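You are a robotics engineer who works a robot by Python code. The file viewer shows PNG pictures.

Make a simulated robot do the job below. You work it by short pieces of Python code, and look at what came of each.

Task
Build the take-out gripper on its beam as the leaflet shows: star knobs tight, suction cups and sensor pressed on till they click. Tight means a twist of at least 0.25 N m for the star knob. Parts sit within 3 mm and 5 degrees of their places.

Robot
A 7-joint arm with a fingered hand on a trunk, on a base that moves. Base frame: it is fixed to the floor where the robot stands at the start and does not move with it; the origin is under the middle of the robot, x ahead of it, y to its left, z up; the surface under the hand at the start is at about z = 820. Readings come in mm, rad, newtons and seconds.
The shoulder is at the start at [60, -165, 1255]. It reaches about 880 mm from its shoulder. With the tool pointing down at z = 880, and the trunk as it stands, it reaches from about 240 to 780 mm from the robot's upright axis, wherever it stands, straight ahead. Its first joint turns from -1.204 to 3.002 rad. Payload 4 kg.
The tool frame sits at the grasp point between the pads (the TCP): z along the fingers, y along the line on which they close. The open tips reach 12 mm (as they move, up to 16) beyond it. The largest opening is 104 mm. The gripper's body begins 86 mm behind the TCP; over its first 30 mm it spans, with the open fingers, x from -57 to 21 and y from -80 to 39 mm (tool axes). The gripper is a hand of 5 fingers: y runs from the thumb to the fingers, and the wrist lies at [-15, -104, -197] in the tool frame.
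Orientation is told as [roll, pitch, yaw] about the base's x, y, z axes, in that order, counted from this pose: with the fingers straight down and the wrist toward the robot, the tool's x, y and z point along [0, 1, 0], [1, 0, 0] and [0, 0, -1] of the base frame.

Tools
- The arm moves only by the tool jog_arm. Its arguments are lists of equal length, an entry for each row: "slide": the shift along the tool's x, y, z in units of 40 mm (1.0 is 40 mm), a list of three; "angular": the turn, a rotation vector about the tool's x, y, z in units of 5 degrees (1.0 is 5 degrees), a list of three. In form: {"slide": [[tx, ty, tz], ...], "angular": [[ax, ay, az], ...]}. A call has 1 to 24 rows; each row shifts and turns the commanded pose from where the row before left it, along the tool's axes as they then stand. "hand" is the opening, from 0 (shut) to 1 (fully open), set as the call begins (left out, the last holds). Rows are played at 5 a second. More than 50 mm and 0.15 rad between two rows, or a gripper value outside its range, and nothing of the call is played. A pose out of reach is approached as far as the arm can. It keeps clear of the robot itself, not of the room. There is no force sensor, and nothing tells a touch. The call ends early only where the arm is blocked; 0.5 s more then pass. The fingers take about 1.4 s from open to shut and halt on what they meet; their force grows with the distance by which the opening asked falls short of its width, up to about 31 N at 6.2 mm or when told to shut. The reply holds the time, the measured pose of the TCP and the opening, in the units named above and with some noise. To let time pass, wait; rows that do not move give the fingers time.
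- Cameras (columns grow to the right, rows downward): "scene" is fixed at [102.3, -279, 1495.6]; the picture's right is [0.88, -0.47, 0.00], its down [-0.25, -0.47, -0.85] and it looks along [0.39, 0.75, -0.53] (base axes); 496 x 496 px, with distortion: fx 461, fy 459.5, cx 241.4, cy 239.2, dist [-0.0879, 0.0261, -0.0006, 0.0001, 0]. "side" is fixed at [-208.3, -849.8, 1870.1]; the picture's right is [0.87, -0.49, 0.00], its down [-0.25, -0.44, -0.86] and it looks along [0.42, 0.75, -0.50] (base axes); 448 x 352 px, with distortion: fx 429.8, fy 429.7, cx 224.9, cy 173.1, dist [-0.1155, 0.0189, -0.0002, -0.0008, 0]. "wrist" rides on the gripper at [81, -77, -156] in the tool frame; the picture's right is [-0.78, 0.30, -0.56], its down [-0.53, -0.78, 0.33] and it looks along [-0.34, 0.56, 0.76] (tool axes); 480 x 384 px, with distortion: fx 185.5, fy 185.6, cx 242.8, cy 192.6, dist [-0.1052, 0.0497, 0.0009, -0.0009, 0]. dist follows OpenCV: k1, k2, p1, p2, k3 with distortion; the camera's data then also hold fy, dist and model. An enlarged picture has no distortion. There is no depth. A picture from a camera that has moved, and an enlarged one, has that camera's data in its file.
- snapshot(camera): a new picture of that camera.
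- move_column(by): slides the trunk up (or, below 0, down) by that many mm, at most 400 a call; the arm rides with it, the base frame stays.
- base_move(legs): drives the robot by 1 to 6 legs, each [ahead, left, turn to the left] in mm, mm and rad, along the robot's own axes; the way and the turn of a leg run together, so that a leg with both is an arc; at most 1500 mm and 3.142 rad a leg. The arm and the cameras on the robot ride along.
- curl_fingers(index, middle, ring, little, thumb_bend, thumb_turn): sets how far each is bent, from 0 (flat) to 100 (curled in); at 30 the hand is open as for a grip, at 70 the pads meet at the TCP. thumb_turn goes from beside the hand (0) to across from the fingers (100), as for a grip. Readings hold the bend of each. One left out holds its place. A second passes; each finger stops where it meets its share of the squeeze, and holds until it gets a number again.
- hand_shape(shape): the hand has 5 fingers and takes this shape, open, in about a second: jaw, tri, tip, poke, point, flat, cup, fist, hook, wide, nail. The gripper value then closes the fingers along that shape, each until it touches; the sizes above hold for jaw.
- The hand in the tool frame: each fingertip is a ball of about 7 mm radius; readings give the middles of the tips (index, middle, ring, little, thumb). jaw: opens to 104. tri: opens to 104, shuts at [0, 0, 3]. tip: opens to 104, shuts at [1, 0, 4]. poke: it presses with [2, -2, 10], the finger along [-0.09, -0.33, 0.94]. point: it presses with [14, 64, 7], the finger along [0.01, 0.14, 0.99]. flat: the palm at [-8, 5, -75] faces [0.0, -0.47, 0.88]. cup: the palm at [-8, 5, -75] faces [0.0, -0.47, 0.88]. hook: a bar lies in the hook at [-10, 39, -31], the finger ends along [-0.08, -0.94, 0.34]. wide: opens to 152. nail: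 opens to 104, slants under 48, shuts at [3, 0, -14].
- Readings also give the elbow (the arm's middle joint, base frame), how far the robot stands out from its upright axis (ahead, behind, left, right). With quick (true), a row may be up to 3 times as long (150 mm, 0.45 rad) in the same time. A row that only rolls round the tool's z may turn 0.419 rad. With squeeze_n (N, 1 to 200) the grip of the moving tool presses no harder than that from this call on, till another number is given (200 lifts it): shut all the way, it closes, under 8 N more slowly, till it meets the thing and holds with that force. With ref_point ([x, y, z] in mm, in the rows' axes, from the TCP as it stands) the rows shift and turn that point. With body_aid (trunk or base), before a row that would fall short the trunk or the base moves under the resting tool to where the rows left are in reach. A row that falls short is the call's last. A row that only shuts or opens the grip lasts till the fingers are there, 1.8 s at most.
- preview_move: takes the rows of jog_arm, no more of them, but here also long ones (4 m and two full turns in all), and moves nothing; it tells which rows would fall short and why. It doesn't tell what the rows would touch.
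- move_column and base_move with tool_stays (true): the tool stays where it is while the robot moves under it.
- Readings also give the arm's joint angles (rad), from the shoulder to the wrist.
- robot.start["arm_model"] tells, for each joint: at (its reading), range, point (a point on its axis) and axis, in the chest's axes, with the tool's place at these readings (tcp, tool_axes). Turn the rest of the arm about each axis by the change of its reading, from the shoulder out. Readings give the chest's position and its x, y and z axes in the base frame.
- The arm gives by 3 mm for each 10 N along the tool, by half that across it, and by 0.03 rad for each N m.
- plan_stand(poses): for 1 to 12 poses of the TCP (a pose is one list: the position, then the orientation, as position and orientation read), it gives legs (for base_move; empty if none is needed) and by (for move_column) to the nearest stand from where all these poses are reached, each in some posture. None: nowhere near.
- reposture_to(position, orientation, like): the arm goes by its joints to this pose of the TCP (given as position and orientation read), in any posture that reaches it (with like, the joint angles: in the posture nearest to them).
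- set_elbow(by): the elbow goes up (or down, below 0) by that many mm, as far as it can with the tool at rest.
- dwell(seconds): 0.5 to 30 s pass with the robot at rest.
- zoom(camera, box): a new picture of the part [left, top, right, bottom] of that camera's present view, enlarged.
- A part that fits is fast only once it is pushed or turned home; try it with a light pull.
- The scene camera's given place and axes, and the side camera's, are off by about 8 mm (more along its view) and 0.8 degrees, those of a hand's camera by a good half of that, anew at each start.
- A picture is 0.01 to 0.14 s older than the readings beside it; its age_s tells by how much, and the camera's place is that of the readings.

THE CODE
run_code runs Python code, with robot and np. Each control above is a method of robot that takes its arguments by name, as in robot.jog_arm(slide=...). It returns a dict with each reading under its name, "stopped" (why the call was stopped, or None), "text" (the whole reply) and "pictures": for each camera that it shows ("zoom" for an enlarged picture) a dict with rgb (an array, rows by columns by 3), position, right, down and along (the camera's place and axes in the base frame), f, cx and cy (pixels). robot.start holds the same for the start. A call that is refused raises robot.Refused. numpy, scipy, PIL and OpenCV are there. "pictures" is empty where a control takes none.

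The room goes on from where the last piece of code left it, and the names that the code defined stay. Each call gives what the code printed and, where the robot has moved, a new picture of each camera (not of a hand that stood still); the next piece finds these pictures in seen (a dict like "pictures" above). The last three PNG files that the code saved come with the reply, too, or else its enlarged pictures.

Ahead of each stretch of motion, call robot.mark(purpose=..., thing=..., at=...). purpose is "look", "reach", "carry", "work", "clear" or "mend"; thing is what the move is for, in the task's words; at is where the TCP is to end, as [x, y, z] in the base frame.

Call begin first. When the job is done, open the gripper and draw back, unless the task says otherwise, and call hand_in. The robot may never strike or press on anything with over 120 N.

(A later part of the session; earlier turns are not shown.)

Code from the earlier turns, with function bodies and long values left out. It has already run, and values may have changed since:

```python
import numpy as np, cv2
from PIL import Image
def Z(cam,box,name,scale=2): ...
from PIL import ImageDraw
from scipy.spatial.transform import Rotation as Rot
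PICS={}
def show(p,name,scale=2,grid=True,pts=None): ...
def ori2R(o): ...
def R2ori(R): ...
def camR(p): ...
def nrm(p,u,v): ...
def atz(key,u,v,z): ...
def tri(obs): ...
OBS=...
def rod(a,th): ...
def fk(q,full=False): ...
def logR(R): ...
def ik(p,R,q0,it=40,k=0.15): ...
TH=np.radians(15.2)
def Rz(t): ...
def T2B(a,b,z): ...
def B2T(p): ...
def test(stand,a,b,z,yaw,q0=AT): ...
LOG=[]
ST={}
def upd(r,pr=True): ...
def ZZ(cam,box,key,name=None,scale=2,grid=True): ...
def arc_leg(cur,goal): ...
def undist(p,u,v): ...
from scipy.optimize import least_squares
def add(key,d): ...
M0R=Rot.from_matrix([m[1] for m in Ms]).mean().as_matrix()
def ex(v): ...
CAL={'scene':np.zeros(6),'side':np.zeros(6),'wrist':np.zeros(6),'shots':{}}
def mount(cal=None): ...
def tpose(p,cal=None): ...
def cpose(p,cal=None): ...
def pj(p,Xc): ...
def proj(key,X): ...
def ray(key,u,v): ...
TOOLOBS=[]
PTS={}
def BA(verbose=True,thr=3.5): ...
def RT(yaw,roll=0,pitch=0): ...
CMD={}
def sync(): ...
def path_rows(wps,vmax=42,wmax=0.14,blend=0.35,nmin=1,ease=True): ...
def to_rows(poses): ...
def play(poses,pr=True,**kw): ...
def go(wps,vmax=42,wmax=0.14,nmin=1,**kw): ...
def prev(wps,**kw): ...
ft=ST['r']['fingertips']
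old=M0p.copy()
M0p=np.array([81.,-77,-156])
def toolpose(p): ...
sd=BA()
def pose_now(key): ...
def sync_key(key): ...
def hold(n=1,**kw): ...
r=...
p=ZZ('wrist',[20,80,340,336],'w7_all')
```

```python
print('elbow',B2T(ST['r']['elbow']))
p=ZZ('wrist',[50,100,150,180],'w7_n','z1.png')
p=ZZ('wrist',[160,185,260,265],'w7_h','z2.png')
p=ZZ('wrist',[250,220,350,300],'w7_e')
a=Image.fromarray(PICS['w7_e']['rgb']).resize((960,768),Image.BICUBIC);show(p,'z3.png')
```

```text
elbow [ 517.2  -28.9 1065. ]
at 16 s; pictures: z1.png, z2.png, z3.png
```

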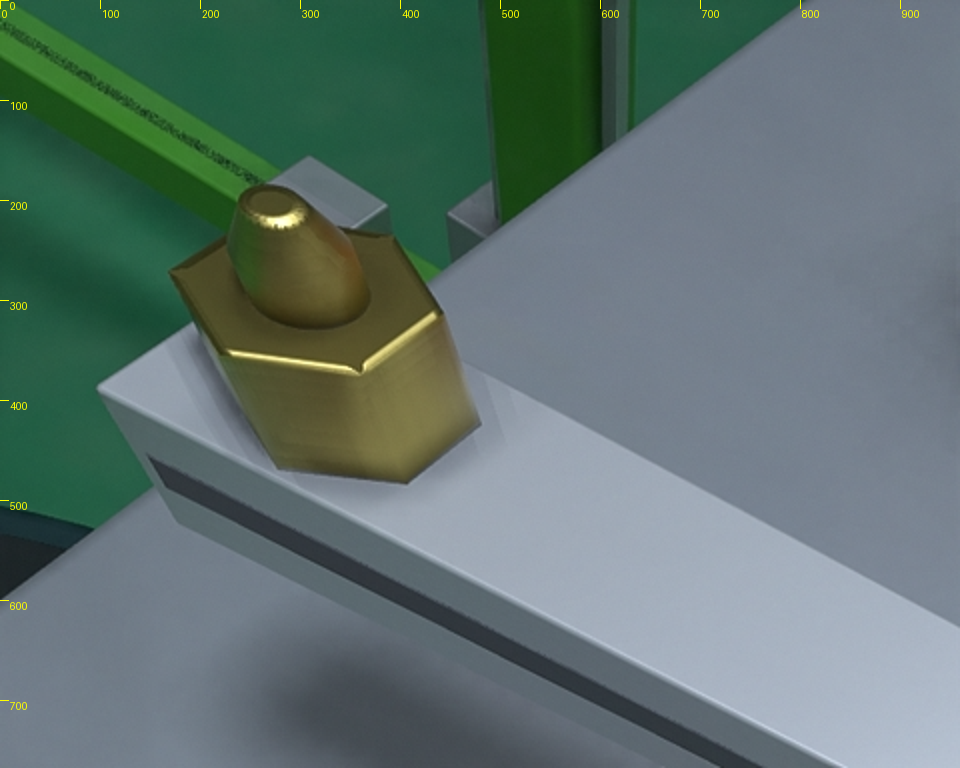

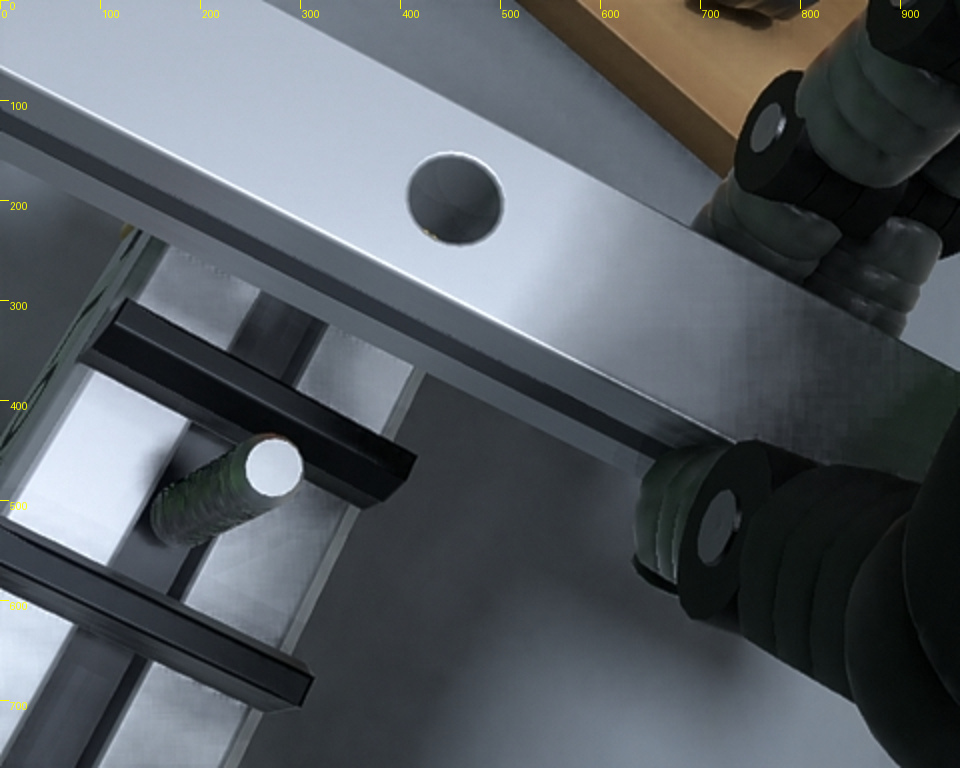

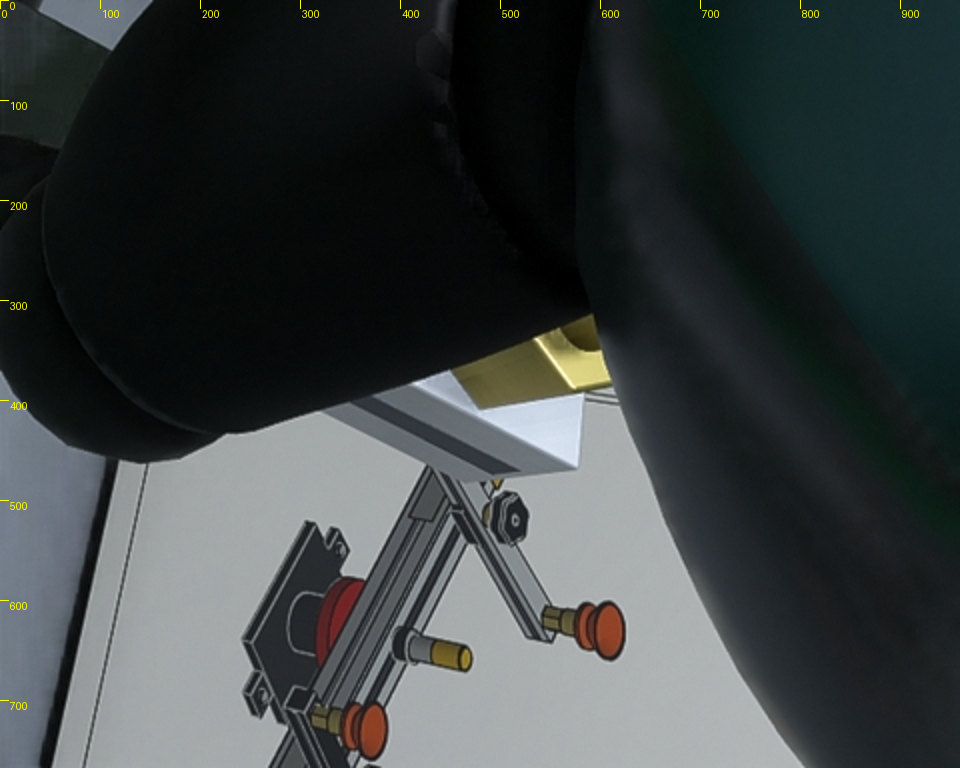

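```python
add('w7_h',{'studL':(273,467)})
add('w7_all',{'cup2':(502,125),'cup1':(560,84),'cup4':(586,204),'cup3':(631,155),'knobA':(676,224),'knobB':(658,290),'trayC4':(398,144),'lf2':(741,730)})
add('s7',{'studL':(444,424)})
add('w5_a',{'lb_hole':(451,356)})
sd=BA()
for k in ('studL','studS','sock'): print(k,B2T(PTS[k]),sd[k])
def barmodel(pre):
    h=PTS[pre+'_hole'];d=PTS[pre+'_far']-PTS[pre+'_near'];R=Rz(np.arctan2(d[1],d[0]))
    return {k:R.T@(PTS[k]-h) for k in PTS if k.startswith(pre) or (pre=='sb' and k=='sb_c1')}
LB=barmodel('lb');print(LB)
def fitpose(obs,p0,R0_,wr=None):
    def res(x):
        R=ex(x[3:]/1000)@R0_;out=[(proj(k,p0+x[:3]+R@np.array(m))-[u,v])/1.5 for k,m,u,v in obs]
        if wr: out.append(x[3:]/wr)
        return np.concatenate(out)
    s=least_squares(res,np.zeros(6));sd=np.sqrt(np.diag(np.linalg.inv(s.jac.T@s.jac)))
    print('res px',np.round(s.fun*1.5,1),'sd',sd)
    return p0+s.x[:3],ex(s.x[3:]/1000)@R0_
def rpyT(R): return np.degrees(Rot.from_matrix(Rz(-TH)@R).as_euler('xyz'))
obs=[('w7_n',LB['lb_near'],272,204),('w7_n',LB['lbC2'],98,388),('w7_n',LB['lbC2b'],178,522),('w7_h',LB['lb_hole'],455,198),('w7_e',LB['lbC4'],578,468),('w7_e',LB['lbC4b'],468,483)]
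obs2=[('s7',LB['lb_hole'],370,287),('s7',LB['lbC4'],764,54),('s7',LB['lbC4b'],768,114)]
for o in (obs,obs+obs2):
    pb,Rb=fitpose(o,T2B(638,313,988),Rz(TH));print(B2T(pb),rpyT(Rb))
print(pose_now('w7_h'))
```

```text
cost 47.5 n 383 171
scene [ 11.7  14.  -12.2 -12.3  -4.3   4.8] side [ 0.3 -0.6 -1.1 -3.2  0.  -4.4]
wrist [-2.7 -1.3  3.1  7.4 -2.9  5.8] +- [0.5 0.5 0.8 1.5 1.3 1.2]
 shot 0 [ 0.1 -0.4  0.3 -0.1 -0.3 -0. ]
 shot 1 [-0.4  0.1 -0.  -0.1 -0.1  0.3]
 shot 2 [ 0.2 -0.3 -0.1  0.3  0.8 -0. ]
 shot 4 [-0.2  0.3  0.2  0.1 -0.   0.2]
 shot 5 [-0.1  0.4 -0.1  0.1 -0.5 -0.2]
 shot 6 [ 0.3 -0.4 -0.2  0.  -0.   0. ]
 shot 8 [-0.1  0.2  0.   0.1  0.4 -0.3]
outliers [('sbC1', 'w0_a', [4.9, 1.3]), ('leafBL', 'w4_a', [2.0, 4.0])]
studL [637.5 289.1 951.4] [0.5 0.5 1. ]
studS [639.   29.  951.6] [0.7 0.6 1. ]
sock [638.4 159.  931.8] [0.6 0.5 1. ]
{'lb_hole': array([0., 0., 0.]), 'lb_near': array([-114.9,   -0.3,   24.9]), 'lb_far': array([114.5,  -0.3,  24.9]), 'lbC4': array([129.5,  -9.5,   0. ]), 'lbC4b': array([129.4,  -9.5, -19.3]), 'lbC1': array([-129.6,    9.2,   -0.1]), 'lbC2': array([-129.5,   -9.9,   -0.1]), 'lbC2b': array([-129.6,   -9.8,  -19.1]), 'lbC3': array([129.7,   9.2,  -0. ])}
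res px [ 0.4  1.  -0.1 -0.1 -0.3 -1.1 -0.5  0.2  1.9 -0.2 -1.5 -0. ] sd [0.1 0.1 0.1 3.9 2.1 0.9]
[634.8 311.9 981.7] [-0.8 -9.5 -0.5]
res px [ 0.8  1.7 -0.1 -0.1 -0.4 -1.4 -1.1  0.9 -1.1 -0.1 -4.2 -0.2  0.7 -3.   0.9 -6.8  1.1 -3.3] sd [0.1 0.1 0.1 3.8 1.9 0.9]
[634.9 312.  981.5] [-0.7 -9.4 -0.5]
(array([676.6, 313.4, 983.6]), array([-0. , -0.1, 90.5]))
at 16 s; pictures: none, as the robot has not moved
```

```python
pb,Rb=fitpose(obs,T2B(638,313,988),Rz(TH))
def grasp_rel(key,pb,Rb):
    P,R=tpose(PICS[key]);return R.T@(pb-P),R.T@Rb
def tool_for(G,pb,Rb):
    R=Rb@G[1].T;return pb-R@G[0],R
G=grasp_rel('w7_h',pb,Rb)
BY=np.arctan2(*(PTS['studS']-PTS['studL'])[[0,1]]*[1,-1]);print(np.degrees(BY-TH))
RB=Rz(BY)
sync_key('w7_h')
tgt=tool_for(G,PTS['studL']+[0,0,19.5+7],RB);print(B2T(tgt[0]))
r=go([tgt],vmax=10,wmax=0.06)
print(r['fingertips'],B2T(r['elbow']))
p=ZZ('wrist',[50,100,150,180],'w8_n','z1.png')
p=ZZ('wrist',[160,185,260,265],'w8_h');show(p,'z2.png',pts=[proj('w8_h',PTS['studL']-[0,0,z]) for z in (0,10,20,30)])
p=ZZ('wrist',[250,220,400,340],'w8_e');show(p,'z3.png',pts=[proj('w8_e',PTS[k]) for k in PTS])
```

```text
res px [ 0.4  1.  -0.1 -0.1 -0.3 -1.1 -0.5  0.2  1.9 -0.2 -1.5 -0. ] sd [0.1 0.1 0.1 3.9 2.1 0.9]
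0.3300611240594099
[679.  291.3 972.9]
t=17.1 stop=None T=[680.4, 291.4, 972.0] rpy=[9.34, -1.03, 91.48] w=9.7 q=[0.724, 1.068, -0.485, 1.761, 1.778, -1.496, -0.613] chestz=1180.0
   rows 4 err [ 1.4  0.1 -0.9] [-0.1 -0.1  0.2]
[[8.0, 12.4, 5.2], [-11.8, 12.1, 3.5], [-25.6, -3.8, -66.3], [-37.3, -6.2, -71.3], [1.6, -15.8, 2.8]] [ 511.8  -28.4 1064.1]
at 17 s; pictures: scene, wrist, side, z1.png, z2.png, z3.png
```

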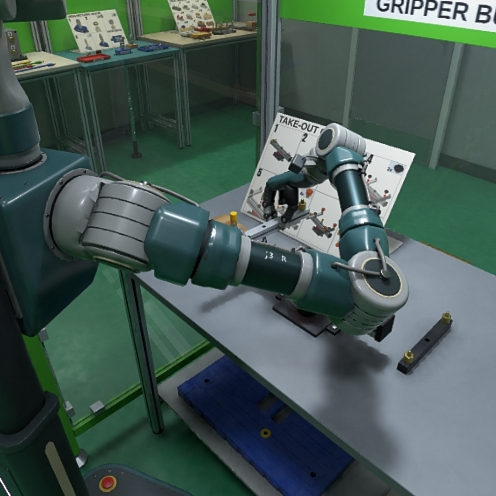

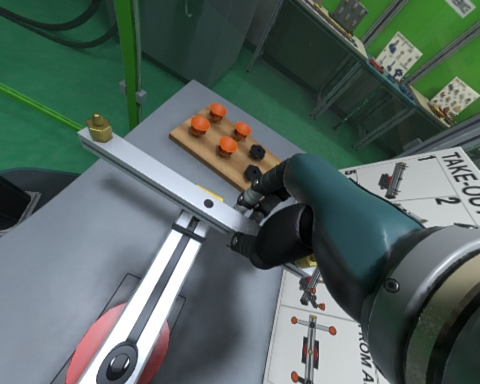

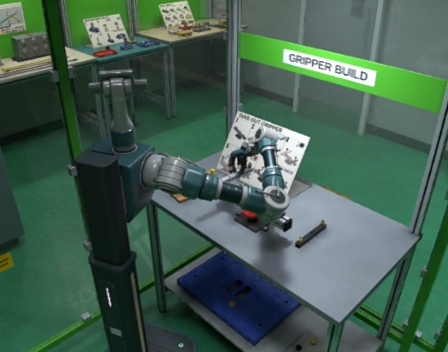

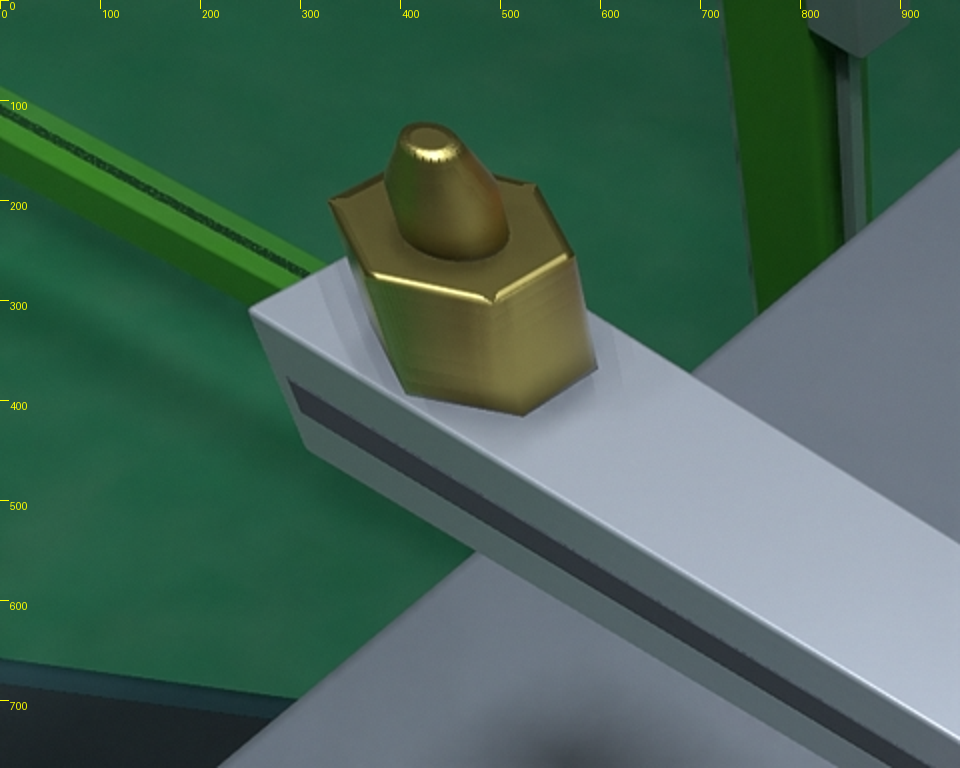

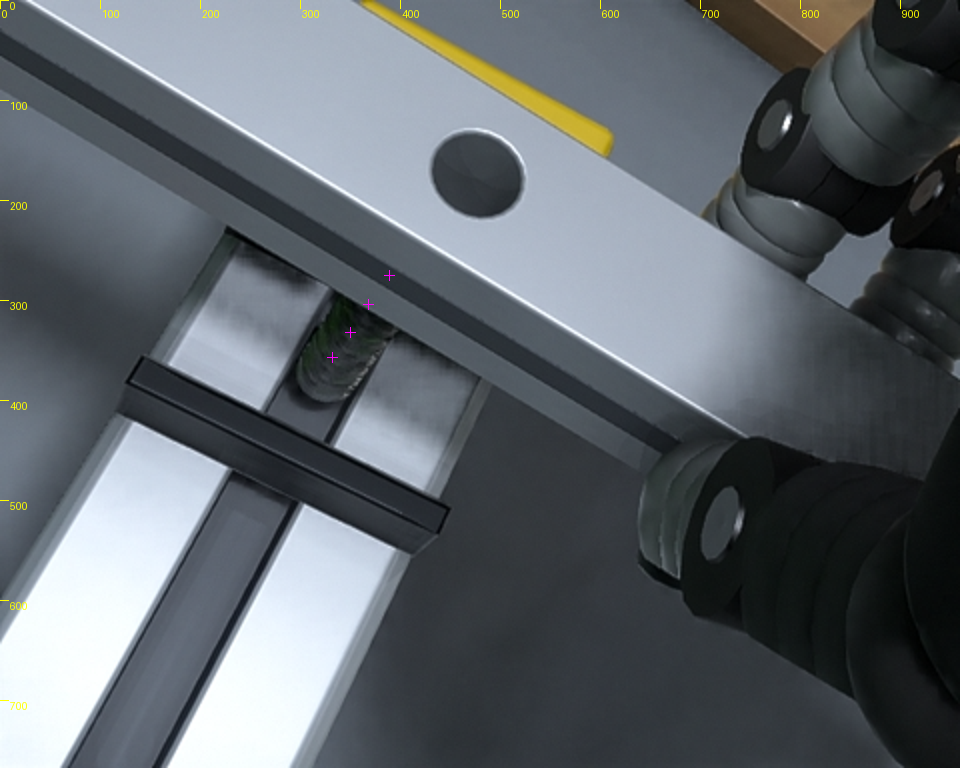

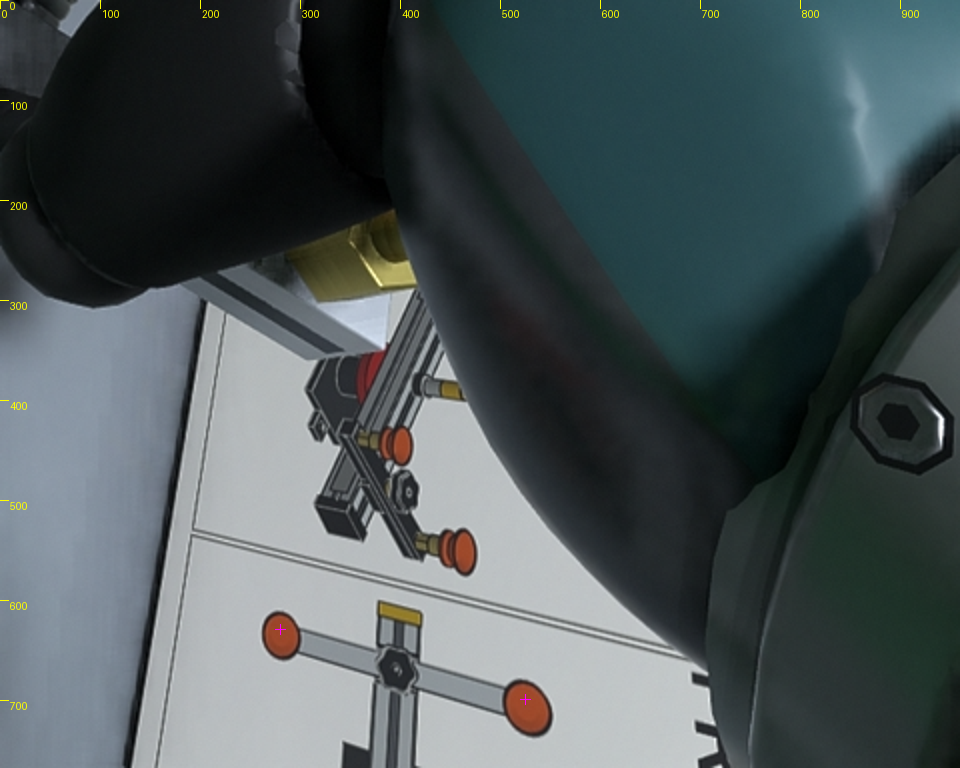

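```python
p=ZZ('wrist',[160,90,280,186],'w8_t');show(p,'z1.png',pts=[proj('w8_t',PTS[k]) for k in PTS])
p=ZZ('wrist',[70,304,170,384],'w8_s');show(p,'z2.png',pts=[proj('w8_s',PTS[k]) for k in PTS])
ZZ('scene',[232,178,322,268],'s8','z3.png')
```

```text
at 17 s; pictures: z1.png, z2.png, z3.png
```

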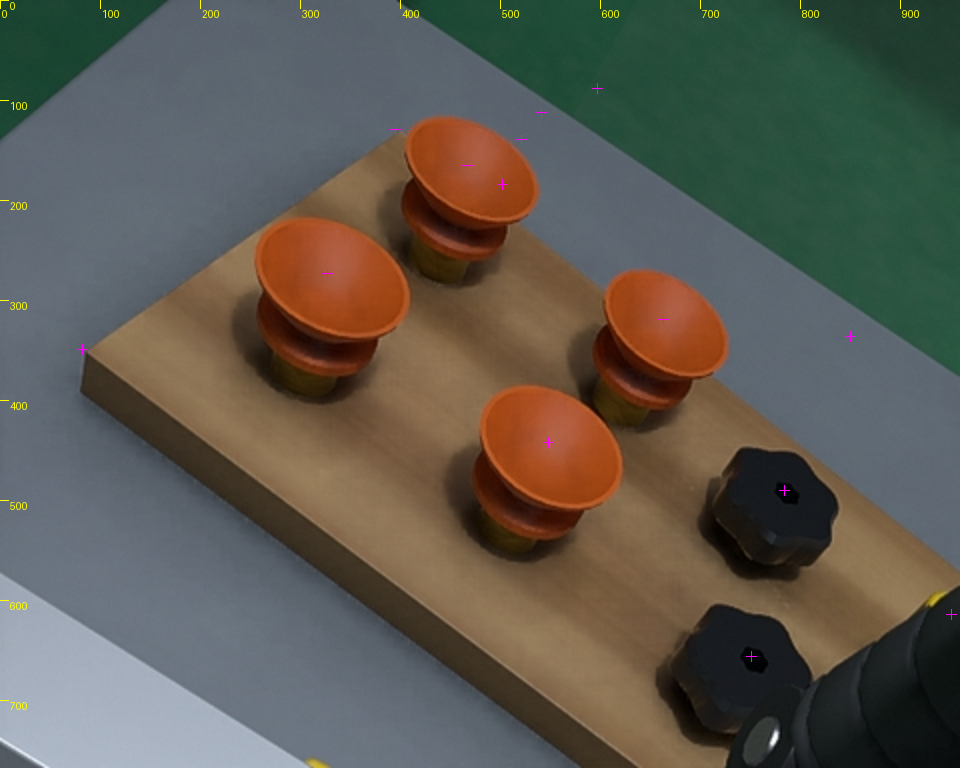

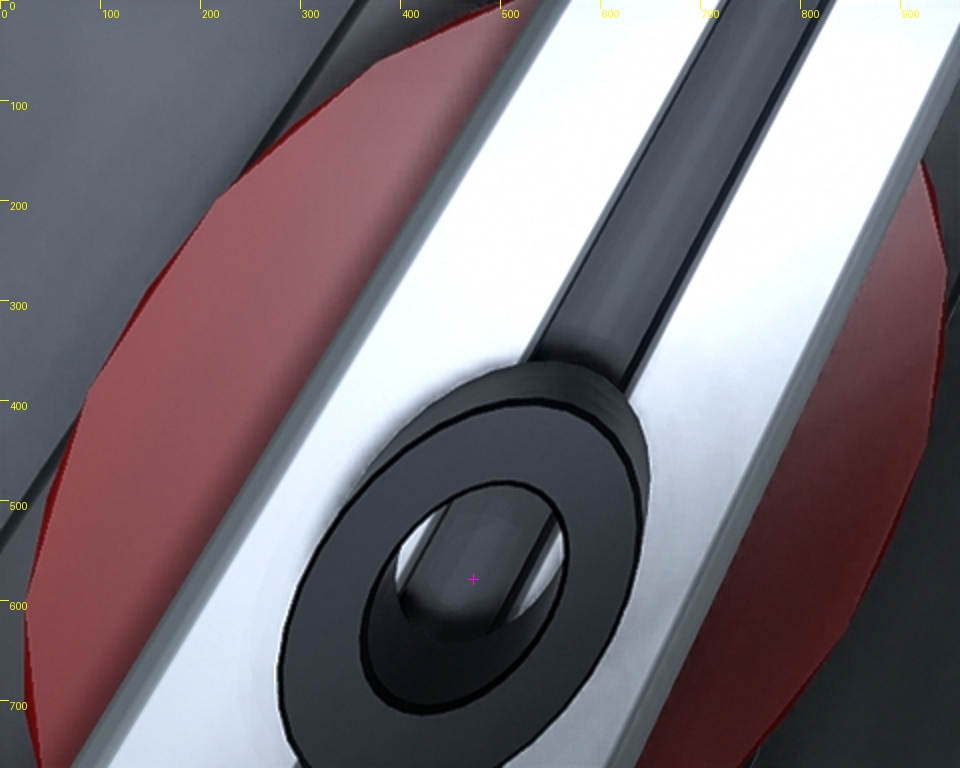

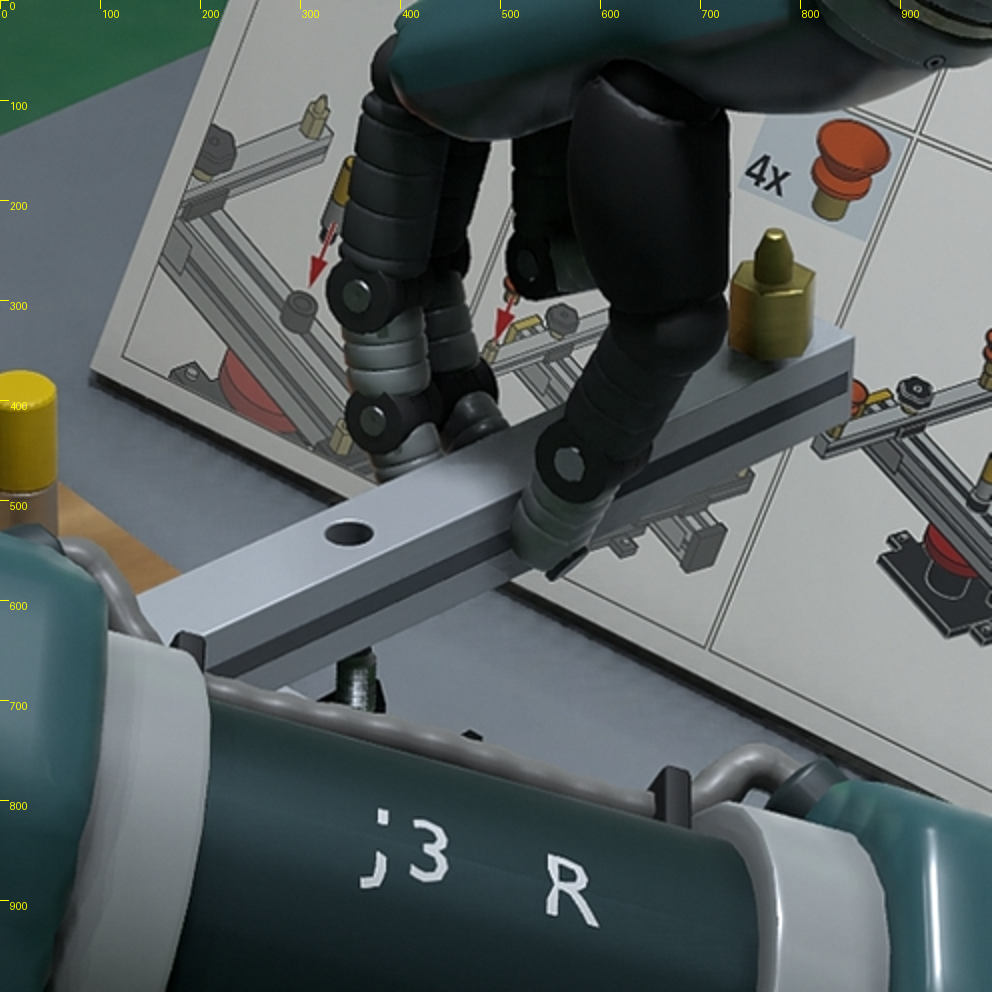

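```python
add('w8_t',{'cup2':(333,278),'cup1':(472,171),'cup4':(551,447),'cup3':(666,323),'knobA':(787,493),'knobB':(754,660),'trayC4':(86,353),'trayC3':(400,131)})
add('w8_s',{'sock':(467,594)})
add('w8_e',{'lf2':(281,635),'lf1':(528,707)})
sd=BA()
for k in ('studL','studS','sock'): print(k,B2T(PTS[k]),sd[k])
obs=[('w8_n',LB['lb_near'],428,139),('w8_n',LB['lbC2'],250,311),('w8_n',LB['lbC2b'],305,448),('w8_h',LB['lb_hole'],478,173),('w8_e',LB['lbC4'],385,349),('w8_e',LB['lbC4b'],308,360)]
obs2=[('s8',LB['lb_hole'],349,533),('s8',LB['lbC4'],853,340),('s8',LB['lb_far'],776,234)]
for o in (obs,obs+obs2):
    pb,Rb=fitpose(o,T2B(638,289,978),Rz(TH));print(B2T(pb),rpyT(Rb),'bottom',B2T(pb-19.3*Rb[:,2]))
print(pose_now('w8_h'))
```

```text
cost 52.4 n 411 177
scene [ 12.3  13.6 -12.8 -12.1  -4.8   4.8] side [ 1.1 -1.1 -1.9 -3.  -0.3 -4.4]
wrist [-2.9 -1.1  3.4  7.7 -3.4  5.4] +- [0.4 0.5 0.8 1.2 1.2 1.1]
 shot 0 [ 0.2 -0.4  0.3 -0.1 -0.3 -0.1]
 shot 1 [-0.4  0.   0.1 -0.  -0.1 -0.1]
 shot 2 [ 0.2 -0.2 -0.2  0.2  0.6 -0.5]
 shot 4 [-0.2  0.3  0.2  0.1 -0.   0.1]
 shot 5 [ 0.   0.3 -0.1  0.1 -0.6 -0.4]
 shot 6 [ 0.4 -0.4 -0.2  0.  -0.   0.1]
 shot 8 [ 0.1 -0.  -0.   0.2  0.3 -0.5]
 shot 9 [-0.5  0.3  0.  -0.1  0.3  1.8]
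outliers [('sbC1', 'w0_a', [4.9, 1.3]), ('leafBL', 'w4_a', [2.0, 4.1])]
studL [637.8 289.1 951.1] [0.4 0.4 0.9]
studS [639.3  28.8 951.2] [0.6 0.6 0.9]
sock [638.5 158.8 931.6] [0.5 0.5 1. ]
res px [ 0.8  1.6 -1.4 -1.1  0.7 -0.8 -0.7  0.3  0.6 -0.6  0.4  0.2] sd [0.1 0.1 0.1 4.4 2.3 1.1]
[639.  292.9 976.1] [-2.1 -0.6 -3.9] bottom [639.1 292.2 956.8]
res px [ 0.9  2.2 -1.4 -1.2  0.8 -1.4 -0.5  1.4 -1.5 -0.6 -1.4 -0.3  0.3 -0.7  1.4 -4.3 -0.9  0.5] sd [0.1 0.1 0.1 4.  1.9 1. ]
[639.1 292.9 975.9] [-1.9 -0.4 -3.9] bottom [639.2 292.3 956.6]
(array([679.5, 291.1, 972.1]), array([ 9.3, -1. , 91.5]))
at 17 s; pictures: none, as the robot has not moved
```

```python
def gray(k):
    p=PICS[k];s=p['scale'];return cv2.resize(p['rgb'],None,fx=s,fy=s,interpolation=cv2.INTER_CUBIC)
def track(k0,u,v,k1,half=22,search=90,guess=None):
    A=cv2.copyMakeBorder(gray(k0),200,200,200,200,cv2.BORDER_REPLICATE);B=cv2.copyMakeBorder(gray(k1),200,200,200,200,cv2.BORDER_REPLICATE)
    ui,vi=int(round(u)),int(round(v));gu,gv=(ui,vi) if guess is None else (int(guess[0]),int(guess[1]))
    T=A[vi+200-half:vi+201+half,ui+200-half:ui+201+half];W=B[gv+200-half-search:gv+201+half+search,gu+200-half-search:gu+201+half+search]
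    M=cv2.matchTemplate(W,T,cv2.TM_CCOEFF_NORMED);_,sc,_,l=cv2.minMaxLoc(M)
    return gu+l[0]-search+(u-ui),gv+l[1]-search+(v-vi),sc
def mosaic(items,name,cols=3,cell=320):
    ims=[]
    for key,pts,c,w in items:
        im=Image.fromarray(gray(key));x0,y0=int(c[0]-w/2),int(c[1]-w/2);im=im.crop((x0,y0,x0+w,y0+w)).resize((cell,cell),Image.BICUBIC);d=ImageDraw.Draw(im)
        for (u,v) in pts:
            u=(u+.5-x0)*cell/w-.5;v=(v+.5-y0)*cell/w-.5;d.line([(u-6,v),(u+6,v)],fill=(255,0,255));d.line([(u,v-6),(u,v+6)],fill=(255,0,255))
        d.text((3,3),f'{key} {x0},{y0} x{cell/w:.1f}',fill=(255,255,0));ims.append(im)
    rows=-(-len(ims)//cols);M=Image.new('RGB',(cols*cell,rows*cell))
    for i,im in enumerate(ims):M.paste(im,((i%cols)*cell,(i//cols)*cell))
    M.save(name)
pb,Rb=fitpose(obs,T2B(638,289,978),Rz(TH))
G=grasp_rel('w8_h',pb,Rb);sync_key('w8_h')
tgt=tool_for(G,PTS['studL']+[0,0,19.3+3],RB);print(B2T(tgt[0]))
r=go([tgt],vmax=4,wmax=0.04)
print(r['fingertips'])
BOX={'n':[50,100,150,180],'h':[160,185,260,265],'e':[250,220,400,340],'t':[160,90,280,186],'s':[70,304,170,384]}
for k,b in BOX.items(): ZZ('wrist',b,'w9_'+k)
def retrack(obs,a,b):
    out=[]
    for k,m,u,v in obs:
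        k1=k.replace(a,b);half=60 if k.endswith('_h') else 25
        uu,vv,sc=track(k,u,v,k1,half=half,search=130);out.append((k1,m,uu,vv));print(k1,uu,vv,round(sc,2))
    return out
obs9=retrack(obs,'w8','w9')
mosaic([(k,[(u,v)],(u,v),160) for k,m,u,v in obs9],'z1.png')
show(PICS['w9_h'],'z2.png',pts=[proj('w9_h',PTS['studL']-[0,0,z]) for z in (0,10,20,30)])
```

```text
res px [ 0.8  1.6 -1.4 -1.1  0.7 -0.8 -0.7  0.3  0.6 -0.6  0.4  0.2] sd [0.1 0.1 0.1 4.4 2.3 1.1]
[678.2 290.3 969. ]
t=18.4 stop=None T=[677.2, 291.1, 970.7] rpy=[9.8, -3.04, 95.67] w=9.2 q=[0.714, 1.052, -0.475, 1.73, 1.824, -1.518, -0.7] chestz=1180.1
   rows 4 err [-1.   0.8  1.7] [-0.1  0.1 -0.1]
[[11.1, 10.4, 3.9], [-11.5, 16.3, 4.4], [-25.6, -3.8, -66.3], [-37.3, -6.2, -71.3], [-8.6, -13.3, 2.6]]
w9_n 449 235 0.55
w9_n 212 333 0.55
w9_n 223 357 0.69
w9_h 348 221 0.61
w9_e 411 408 0.78
w9_e 437 333 0.77
at 18 s; pictures: scene, wrist, side, z1.png, z2.png
```

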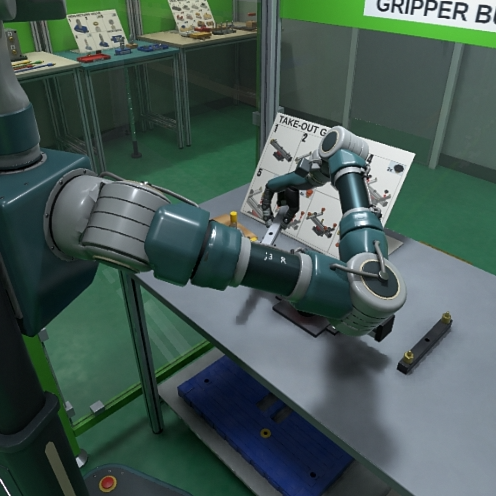

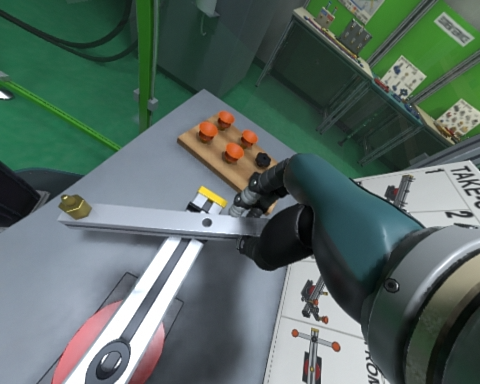

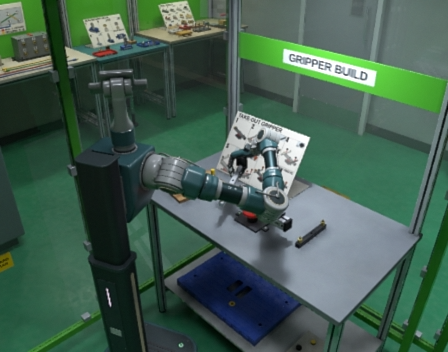

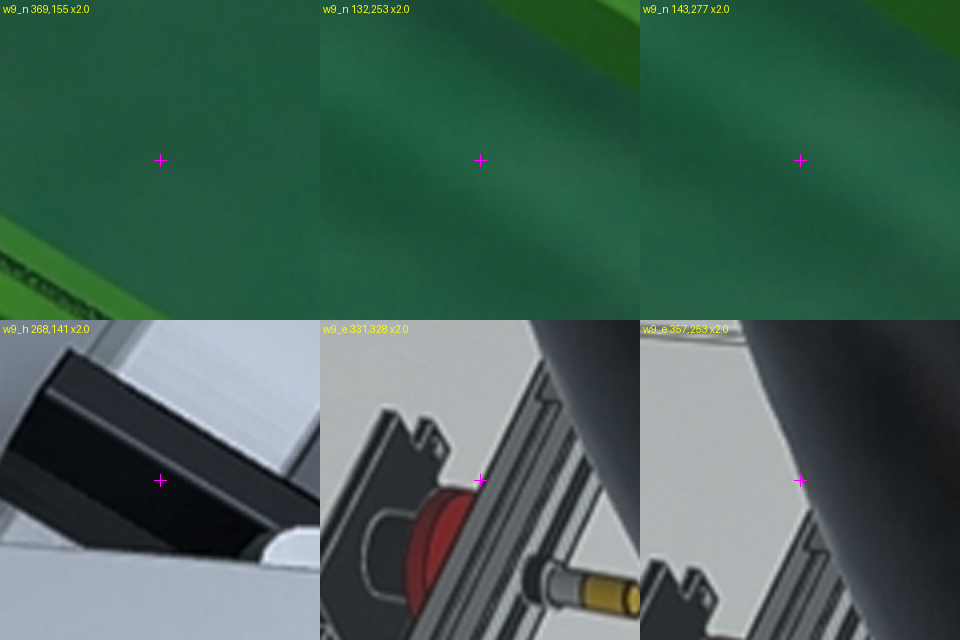

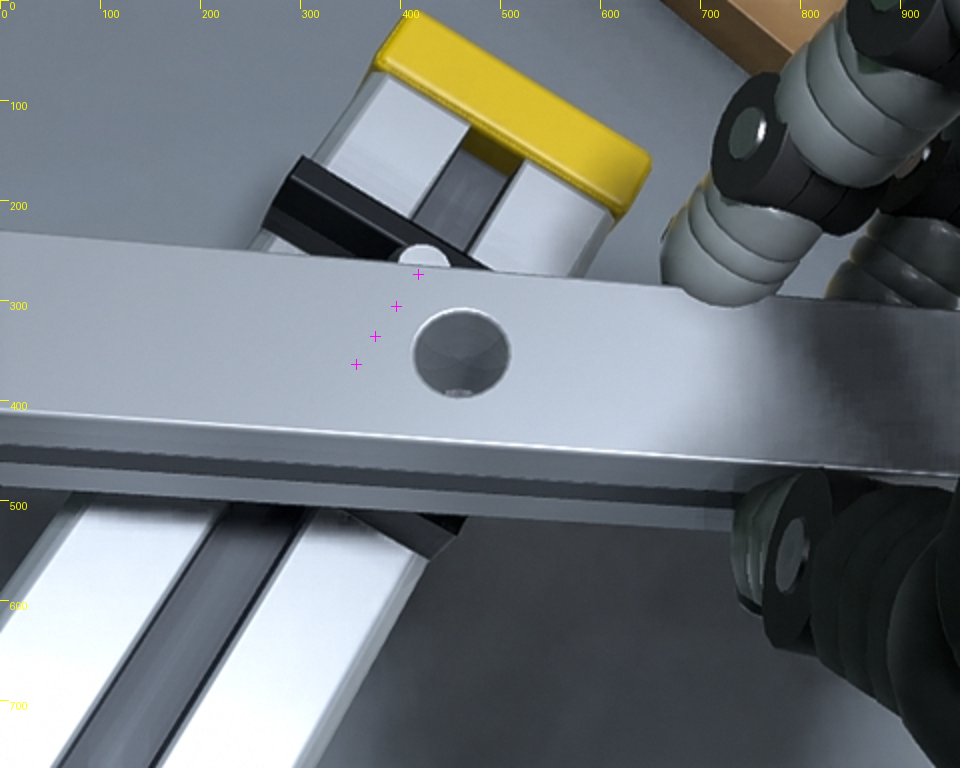

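```python
print(ST['r']['text'])
ZZ('wrist',[45,170,145,250],'w9_n','z1.png')
ZZ('scene',[225,175,325,275],'s9','z2.png')
ZZ('side',[195,125,290,200],'d9','z3.png')
```

```text
time_s: 18.4
position: [577.2, 458.5, 970.7]
orientation: [0.171, -0.053, 1.935]
gripper_width: 9.2
shape: tri
bend: [66.0, 63.0, 100.0, 100.0, 64.0, 100.0]
fingertips: [[11.1, 10.4, 3.9], [-11.5, 16.3, 4.4], [-25.6, -3.8, -66.3], [-37.3, -6.2, -71.3], [-8.6, -13.3, 2.6]]
joint angles: [0.714, 1.052, -0.475, 1.73, 1.824, -1.518, -0.7]
elbow: [503.3, 107.1, 1058.1]
joints allow a turn about the tool's z of: [3.491, -2.269]
trunk travel left (down, up): [-675.0, 235.0]
robot x, y, heading: [65.6, 339.9, 0.701]
stands out: [549.0, 240.0, 240.0, 536.0]
chest position: [67.3, 333.9, 1180.1]
chest axes: [[0.766, 0.6428, -0.0022], [-0.6428, 0.766, 0.0037], [0.004, -0.0014, 1.0]]
at 18 s; pictures: z1.png, z2.png, z3.png
```

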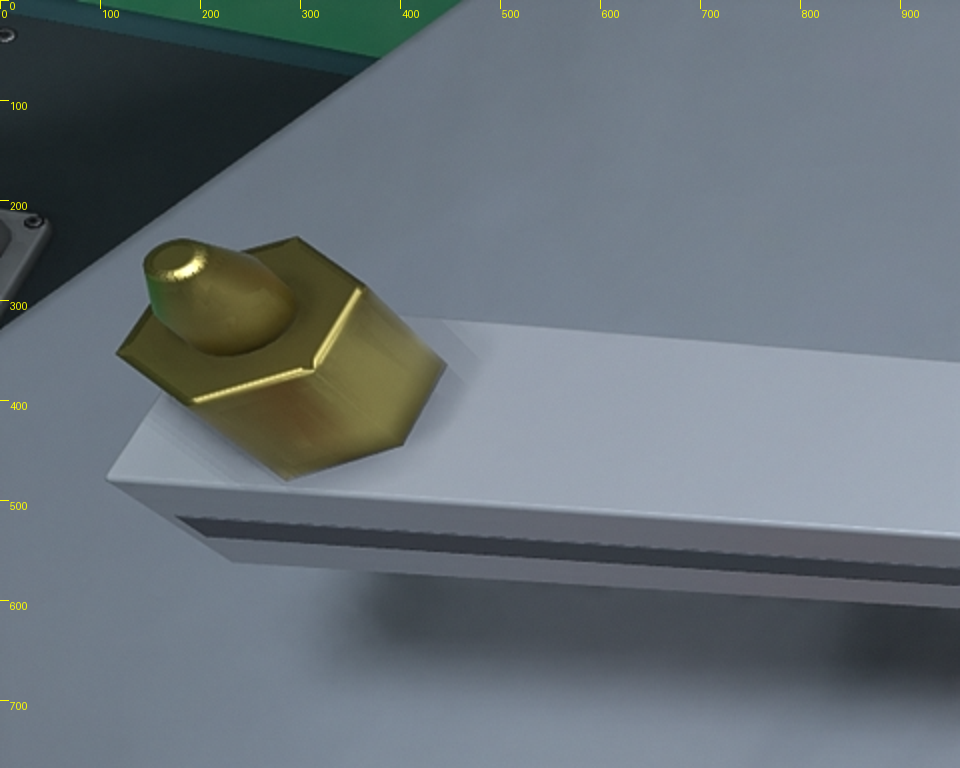

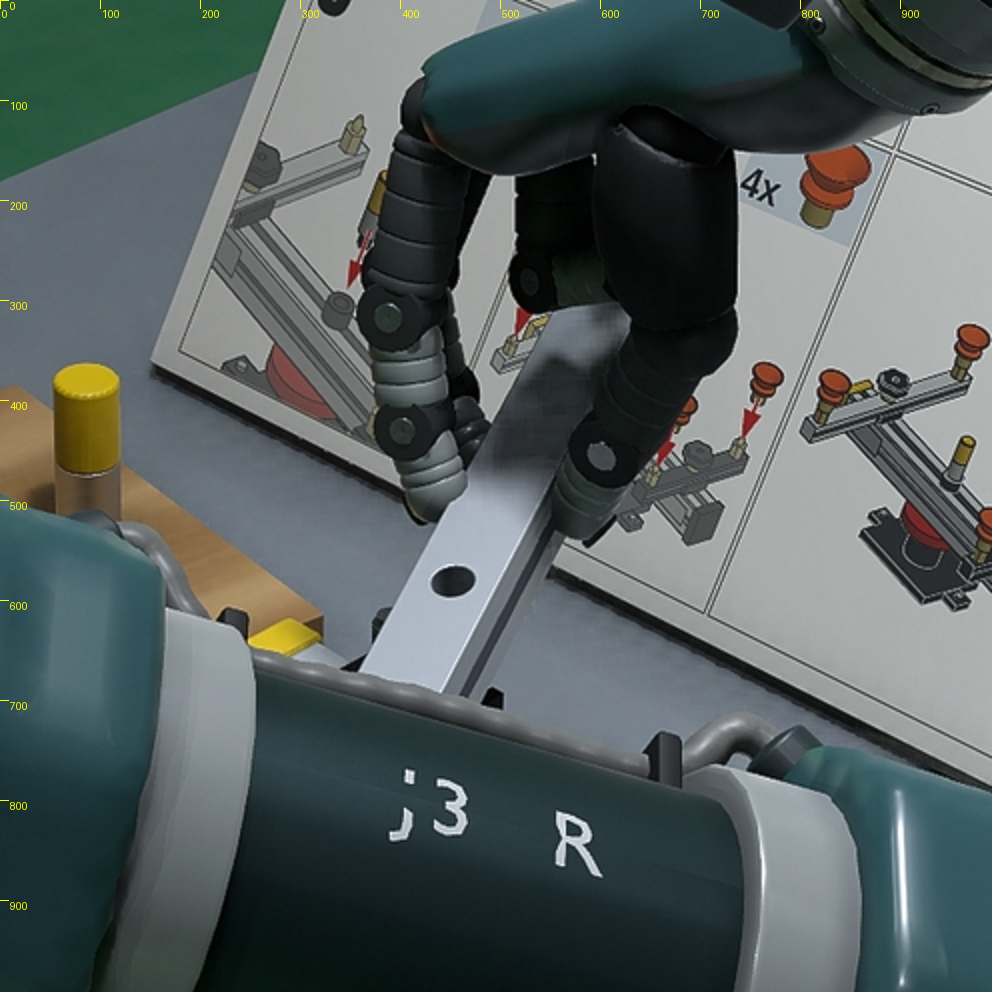

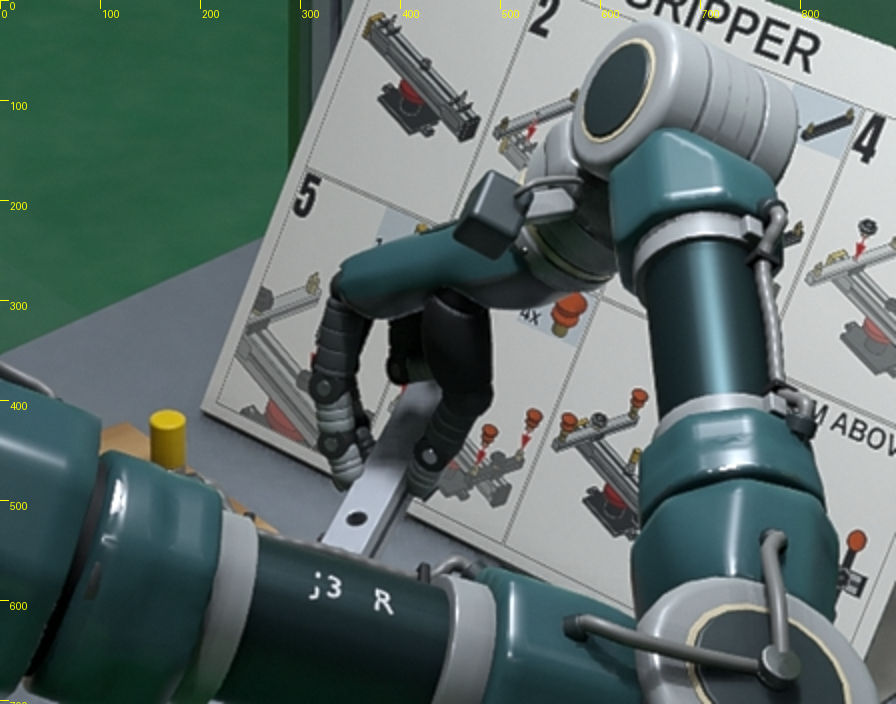

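```python
add('w9_h',{'studL':(424,269)})
for k in ('cup1','cup2','cup3','cup4','knobA','trayC4'):
    u,v=[o for o in OBS[k] if o[0]=='w8_t'][0][1:];uu,vv,sc=track('w8_t',u,v,'w9_t',half=70 if 'cup' in k else 30,search=25,guess=proj('w9_t',PTS[k]));print(k,uu,vv,sc)
    if sc>0.8: add('w9_t',{k:(uu,vv)})
for k in ('lf1','lf2'):
    u,v=[o for o in OBS[k] if o[0]=='w8_e'][0][1:];g=proj('w9_e',PTS[k])
    if g[1]<740:
        uu,vv,sc=track('w8_e',u,v,'w9_e',half=35,search=25,guess=g);print(k,uu,vv,sc)
        if sc>0.8: add('w9_e',{k:(uu,vv)})
sd=BA(verbose=False)
obs=[('w9_n',LB['lb_near'],175,258),('w9_n',LB['lbC2'],107,479),('w9_n',LB['lbC2b'],232,562),('w9_h',LB['lb_hole'],462,353),('s9',LB['lb_hole'],453,580),('d9',LB['lb_hole'],357,518)]
pb,Rb=fitpose(obs,T2B(638,279,968),Rz(TH+0.4));print(B2T(pb),rpyT(Rb),'bottom',B2T(pb-19.3*Rb[:,2]))
P,R=tpose(PICS['w9_h'])
for t in ST['r']['fingertips']: print('tip in bar frame',Rb.T@(P+R@np.array(t)-pb))
G=grasp_rel('w9_h',pb,Rb);print(G[0],G[1])
for u in (-130,-40,-20,0,20,130): print(u,B2T(pb+Rb@[u,-10,-19.5]),B2T(pb+Rb@[u,10,-19.5]))
print('cheek',[B2T(tri(o)[0]) for o in ([('w1_L',651,351),('w7_h',314,679)],[('w8_h',450,510),('w1_L',672,357)],[('s_tray2',964,716),('w8_h',450,510)],[('w9_h',301,156),('s_tray2',686,733)],[('w9_h',388,72),('w1_L',179,442)])])
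```

```text
cup1 538 232 0.9408469796180725
cup2 398 323 0.9099812507629395
cup3 720 384 0.9677805304527283
cup4 601 494 0.9290415048599243
knobA 830 554 0.9791794419288635
trayC4 154 389 0.9826839566230774
lf2 288 720 0.9055682420730591
res px [ 0.7  0.9 -0.1 -0.5 -0.5 -0.1 -0.7 -0.3  0.5 -0.9 -0.2 -0.1] sd [0.1 0.2 0.3 3.3 5.1 2.2]
[645.4 277.7 962.6] [ -4.3 -14.9  22.6] bottom [650.5 278.2 944. ]
tip in bar frame [27.1 13.9 -0.7]
tip in bar frame [ 48.3  14.1 -10.5]
tip in bar frame [ 82.6 -20.5  46.4]
tip in bar frame [ 94.1 -26.5  45.8]
tip in bar frame [ 37.8 -13.8  -9.1]
[ 31.6 -10.8  11.7] [[-0.9  0.2  0.4]
 [ 0.3  1.   0. ]
 [-0.4  0.2 -0.9]]
-130 [538.2 220.8 911.1] [530.9 239.3 909.7]
-40 [618.5 254.1 934.2] [611.2 272.7 932.8]
-20 [636.3 261.5 939.4] [629.  280.1 937.9]
0 [654.2 269.  944.5] [646.9 287.5 943.1]
20 [672.  276.4 949.7] [664.7 294.9 948.2]
130 [770.2 317.2 977.9] [762.9 335.7 976.5]
cheek [array([658.9, 278.5, 922.7]), array([657.7, 276.5, 929.5]), array([658.5, 275.8, 928.4]), array([617.6, 304.8, 929.1]), array([619.5, 328.2, 919. ])]
at 18 s; pictures: none, as the robot has not moved
```

```python
bt=[tri(o)[0] for o in ([('w1_L',246,352),('w9_h',469,126)],[('w1_L',298,296),('w9_h',526,161)])];print([B2T(b) for b in bt])
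ZB=float(np.mean([b[2] for b in bt]));assert 912<ZB<922
robot.mark(purpose='mend',thing='long bar',at=T2B(672,228,930).tolist())
sync_key('w9_h')
P,R=CMD['p'],CMD['R'];gp=pb+Rb@[43,0,-9.8];gt=R.T@(gp-P)
def hp(gT,dyaw):
    Q=Rz(np.radians(dyaw))@R;return T2B(*gT)-Q@gt,Q
g0=B2T(gp);print(g0)
r=go([hp((g0[0]-1,g0[1]-25,g0[2]),-4)+(14,),hp((681,232,g0[2]-4),-20)+(14,),hp((681,227,ZB+10.5),-22)+(9,)],wmax=0.08)
print(r['fingertips'])
p=ZZ('wrist',[20,80,340,336],'w10_all','z1.png')
ZZ('scene',[235,185,365,315],'s10','z2.png')
```

```text
[array([632.9, 329. , 916.9]), array([642.3, 328.3, 918.3])]
[686.4 293.9 964.2]
t=20.8 stop=None T=[671.3, 226.6, 935.0] rpy=[9.97, -3.38, 73.61] w=9.1 q=[0.265, 1.442, -0.342, 1.885, 1.958, -1.016, -0.604] chestz=1179.5
   rows 10 err [-0.3 -1.4  1.8] [ 0.3  0.1 -0.1]
[[12.0, 12.8, 4.4], [-10.6, 13.2, 3.1], [-25.6, -3.8, -66.3], [-37.3, -6.2, -71.3], [2.9, -16.3, 3.3]]
at 21 s; pictures: scene, wrist, side, z1.png, z2.png
```

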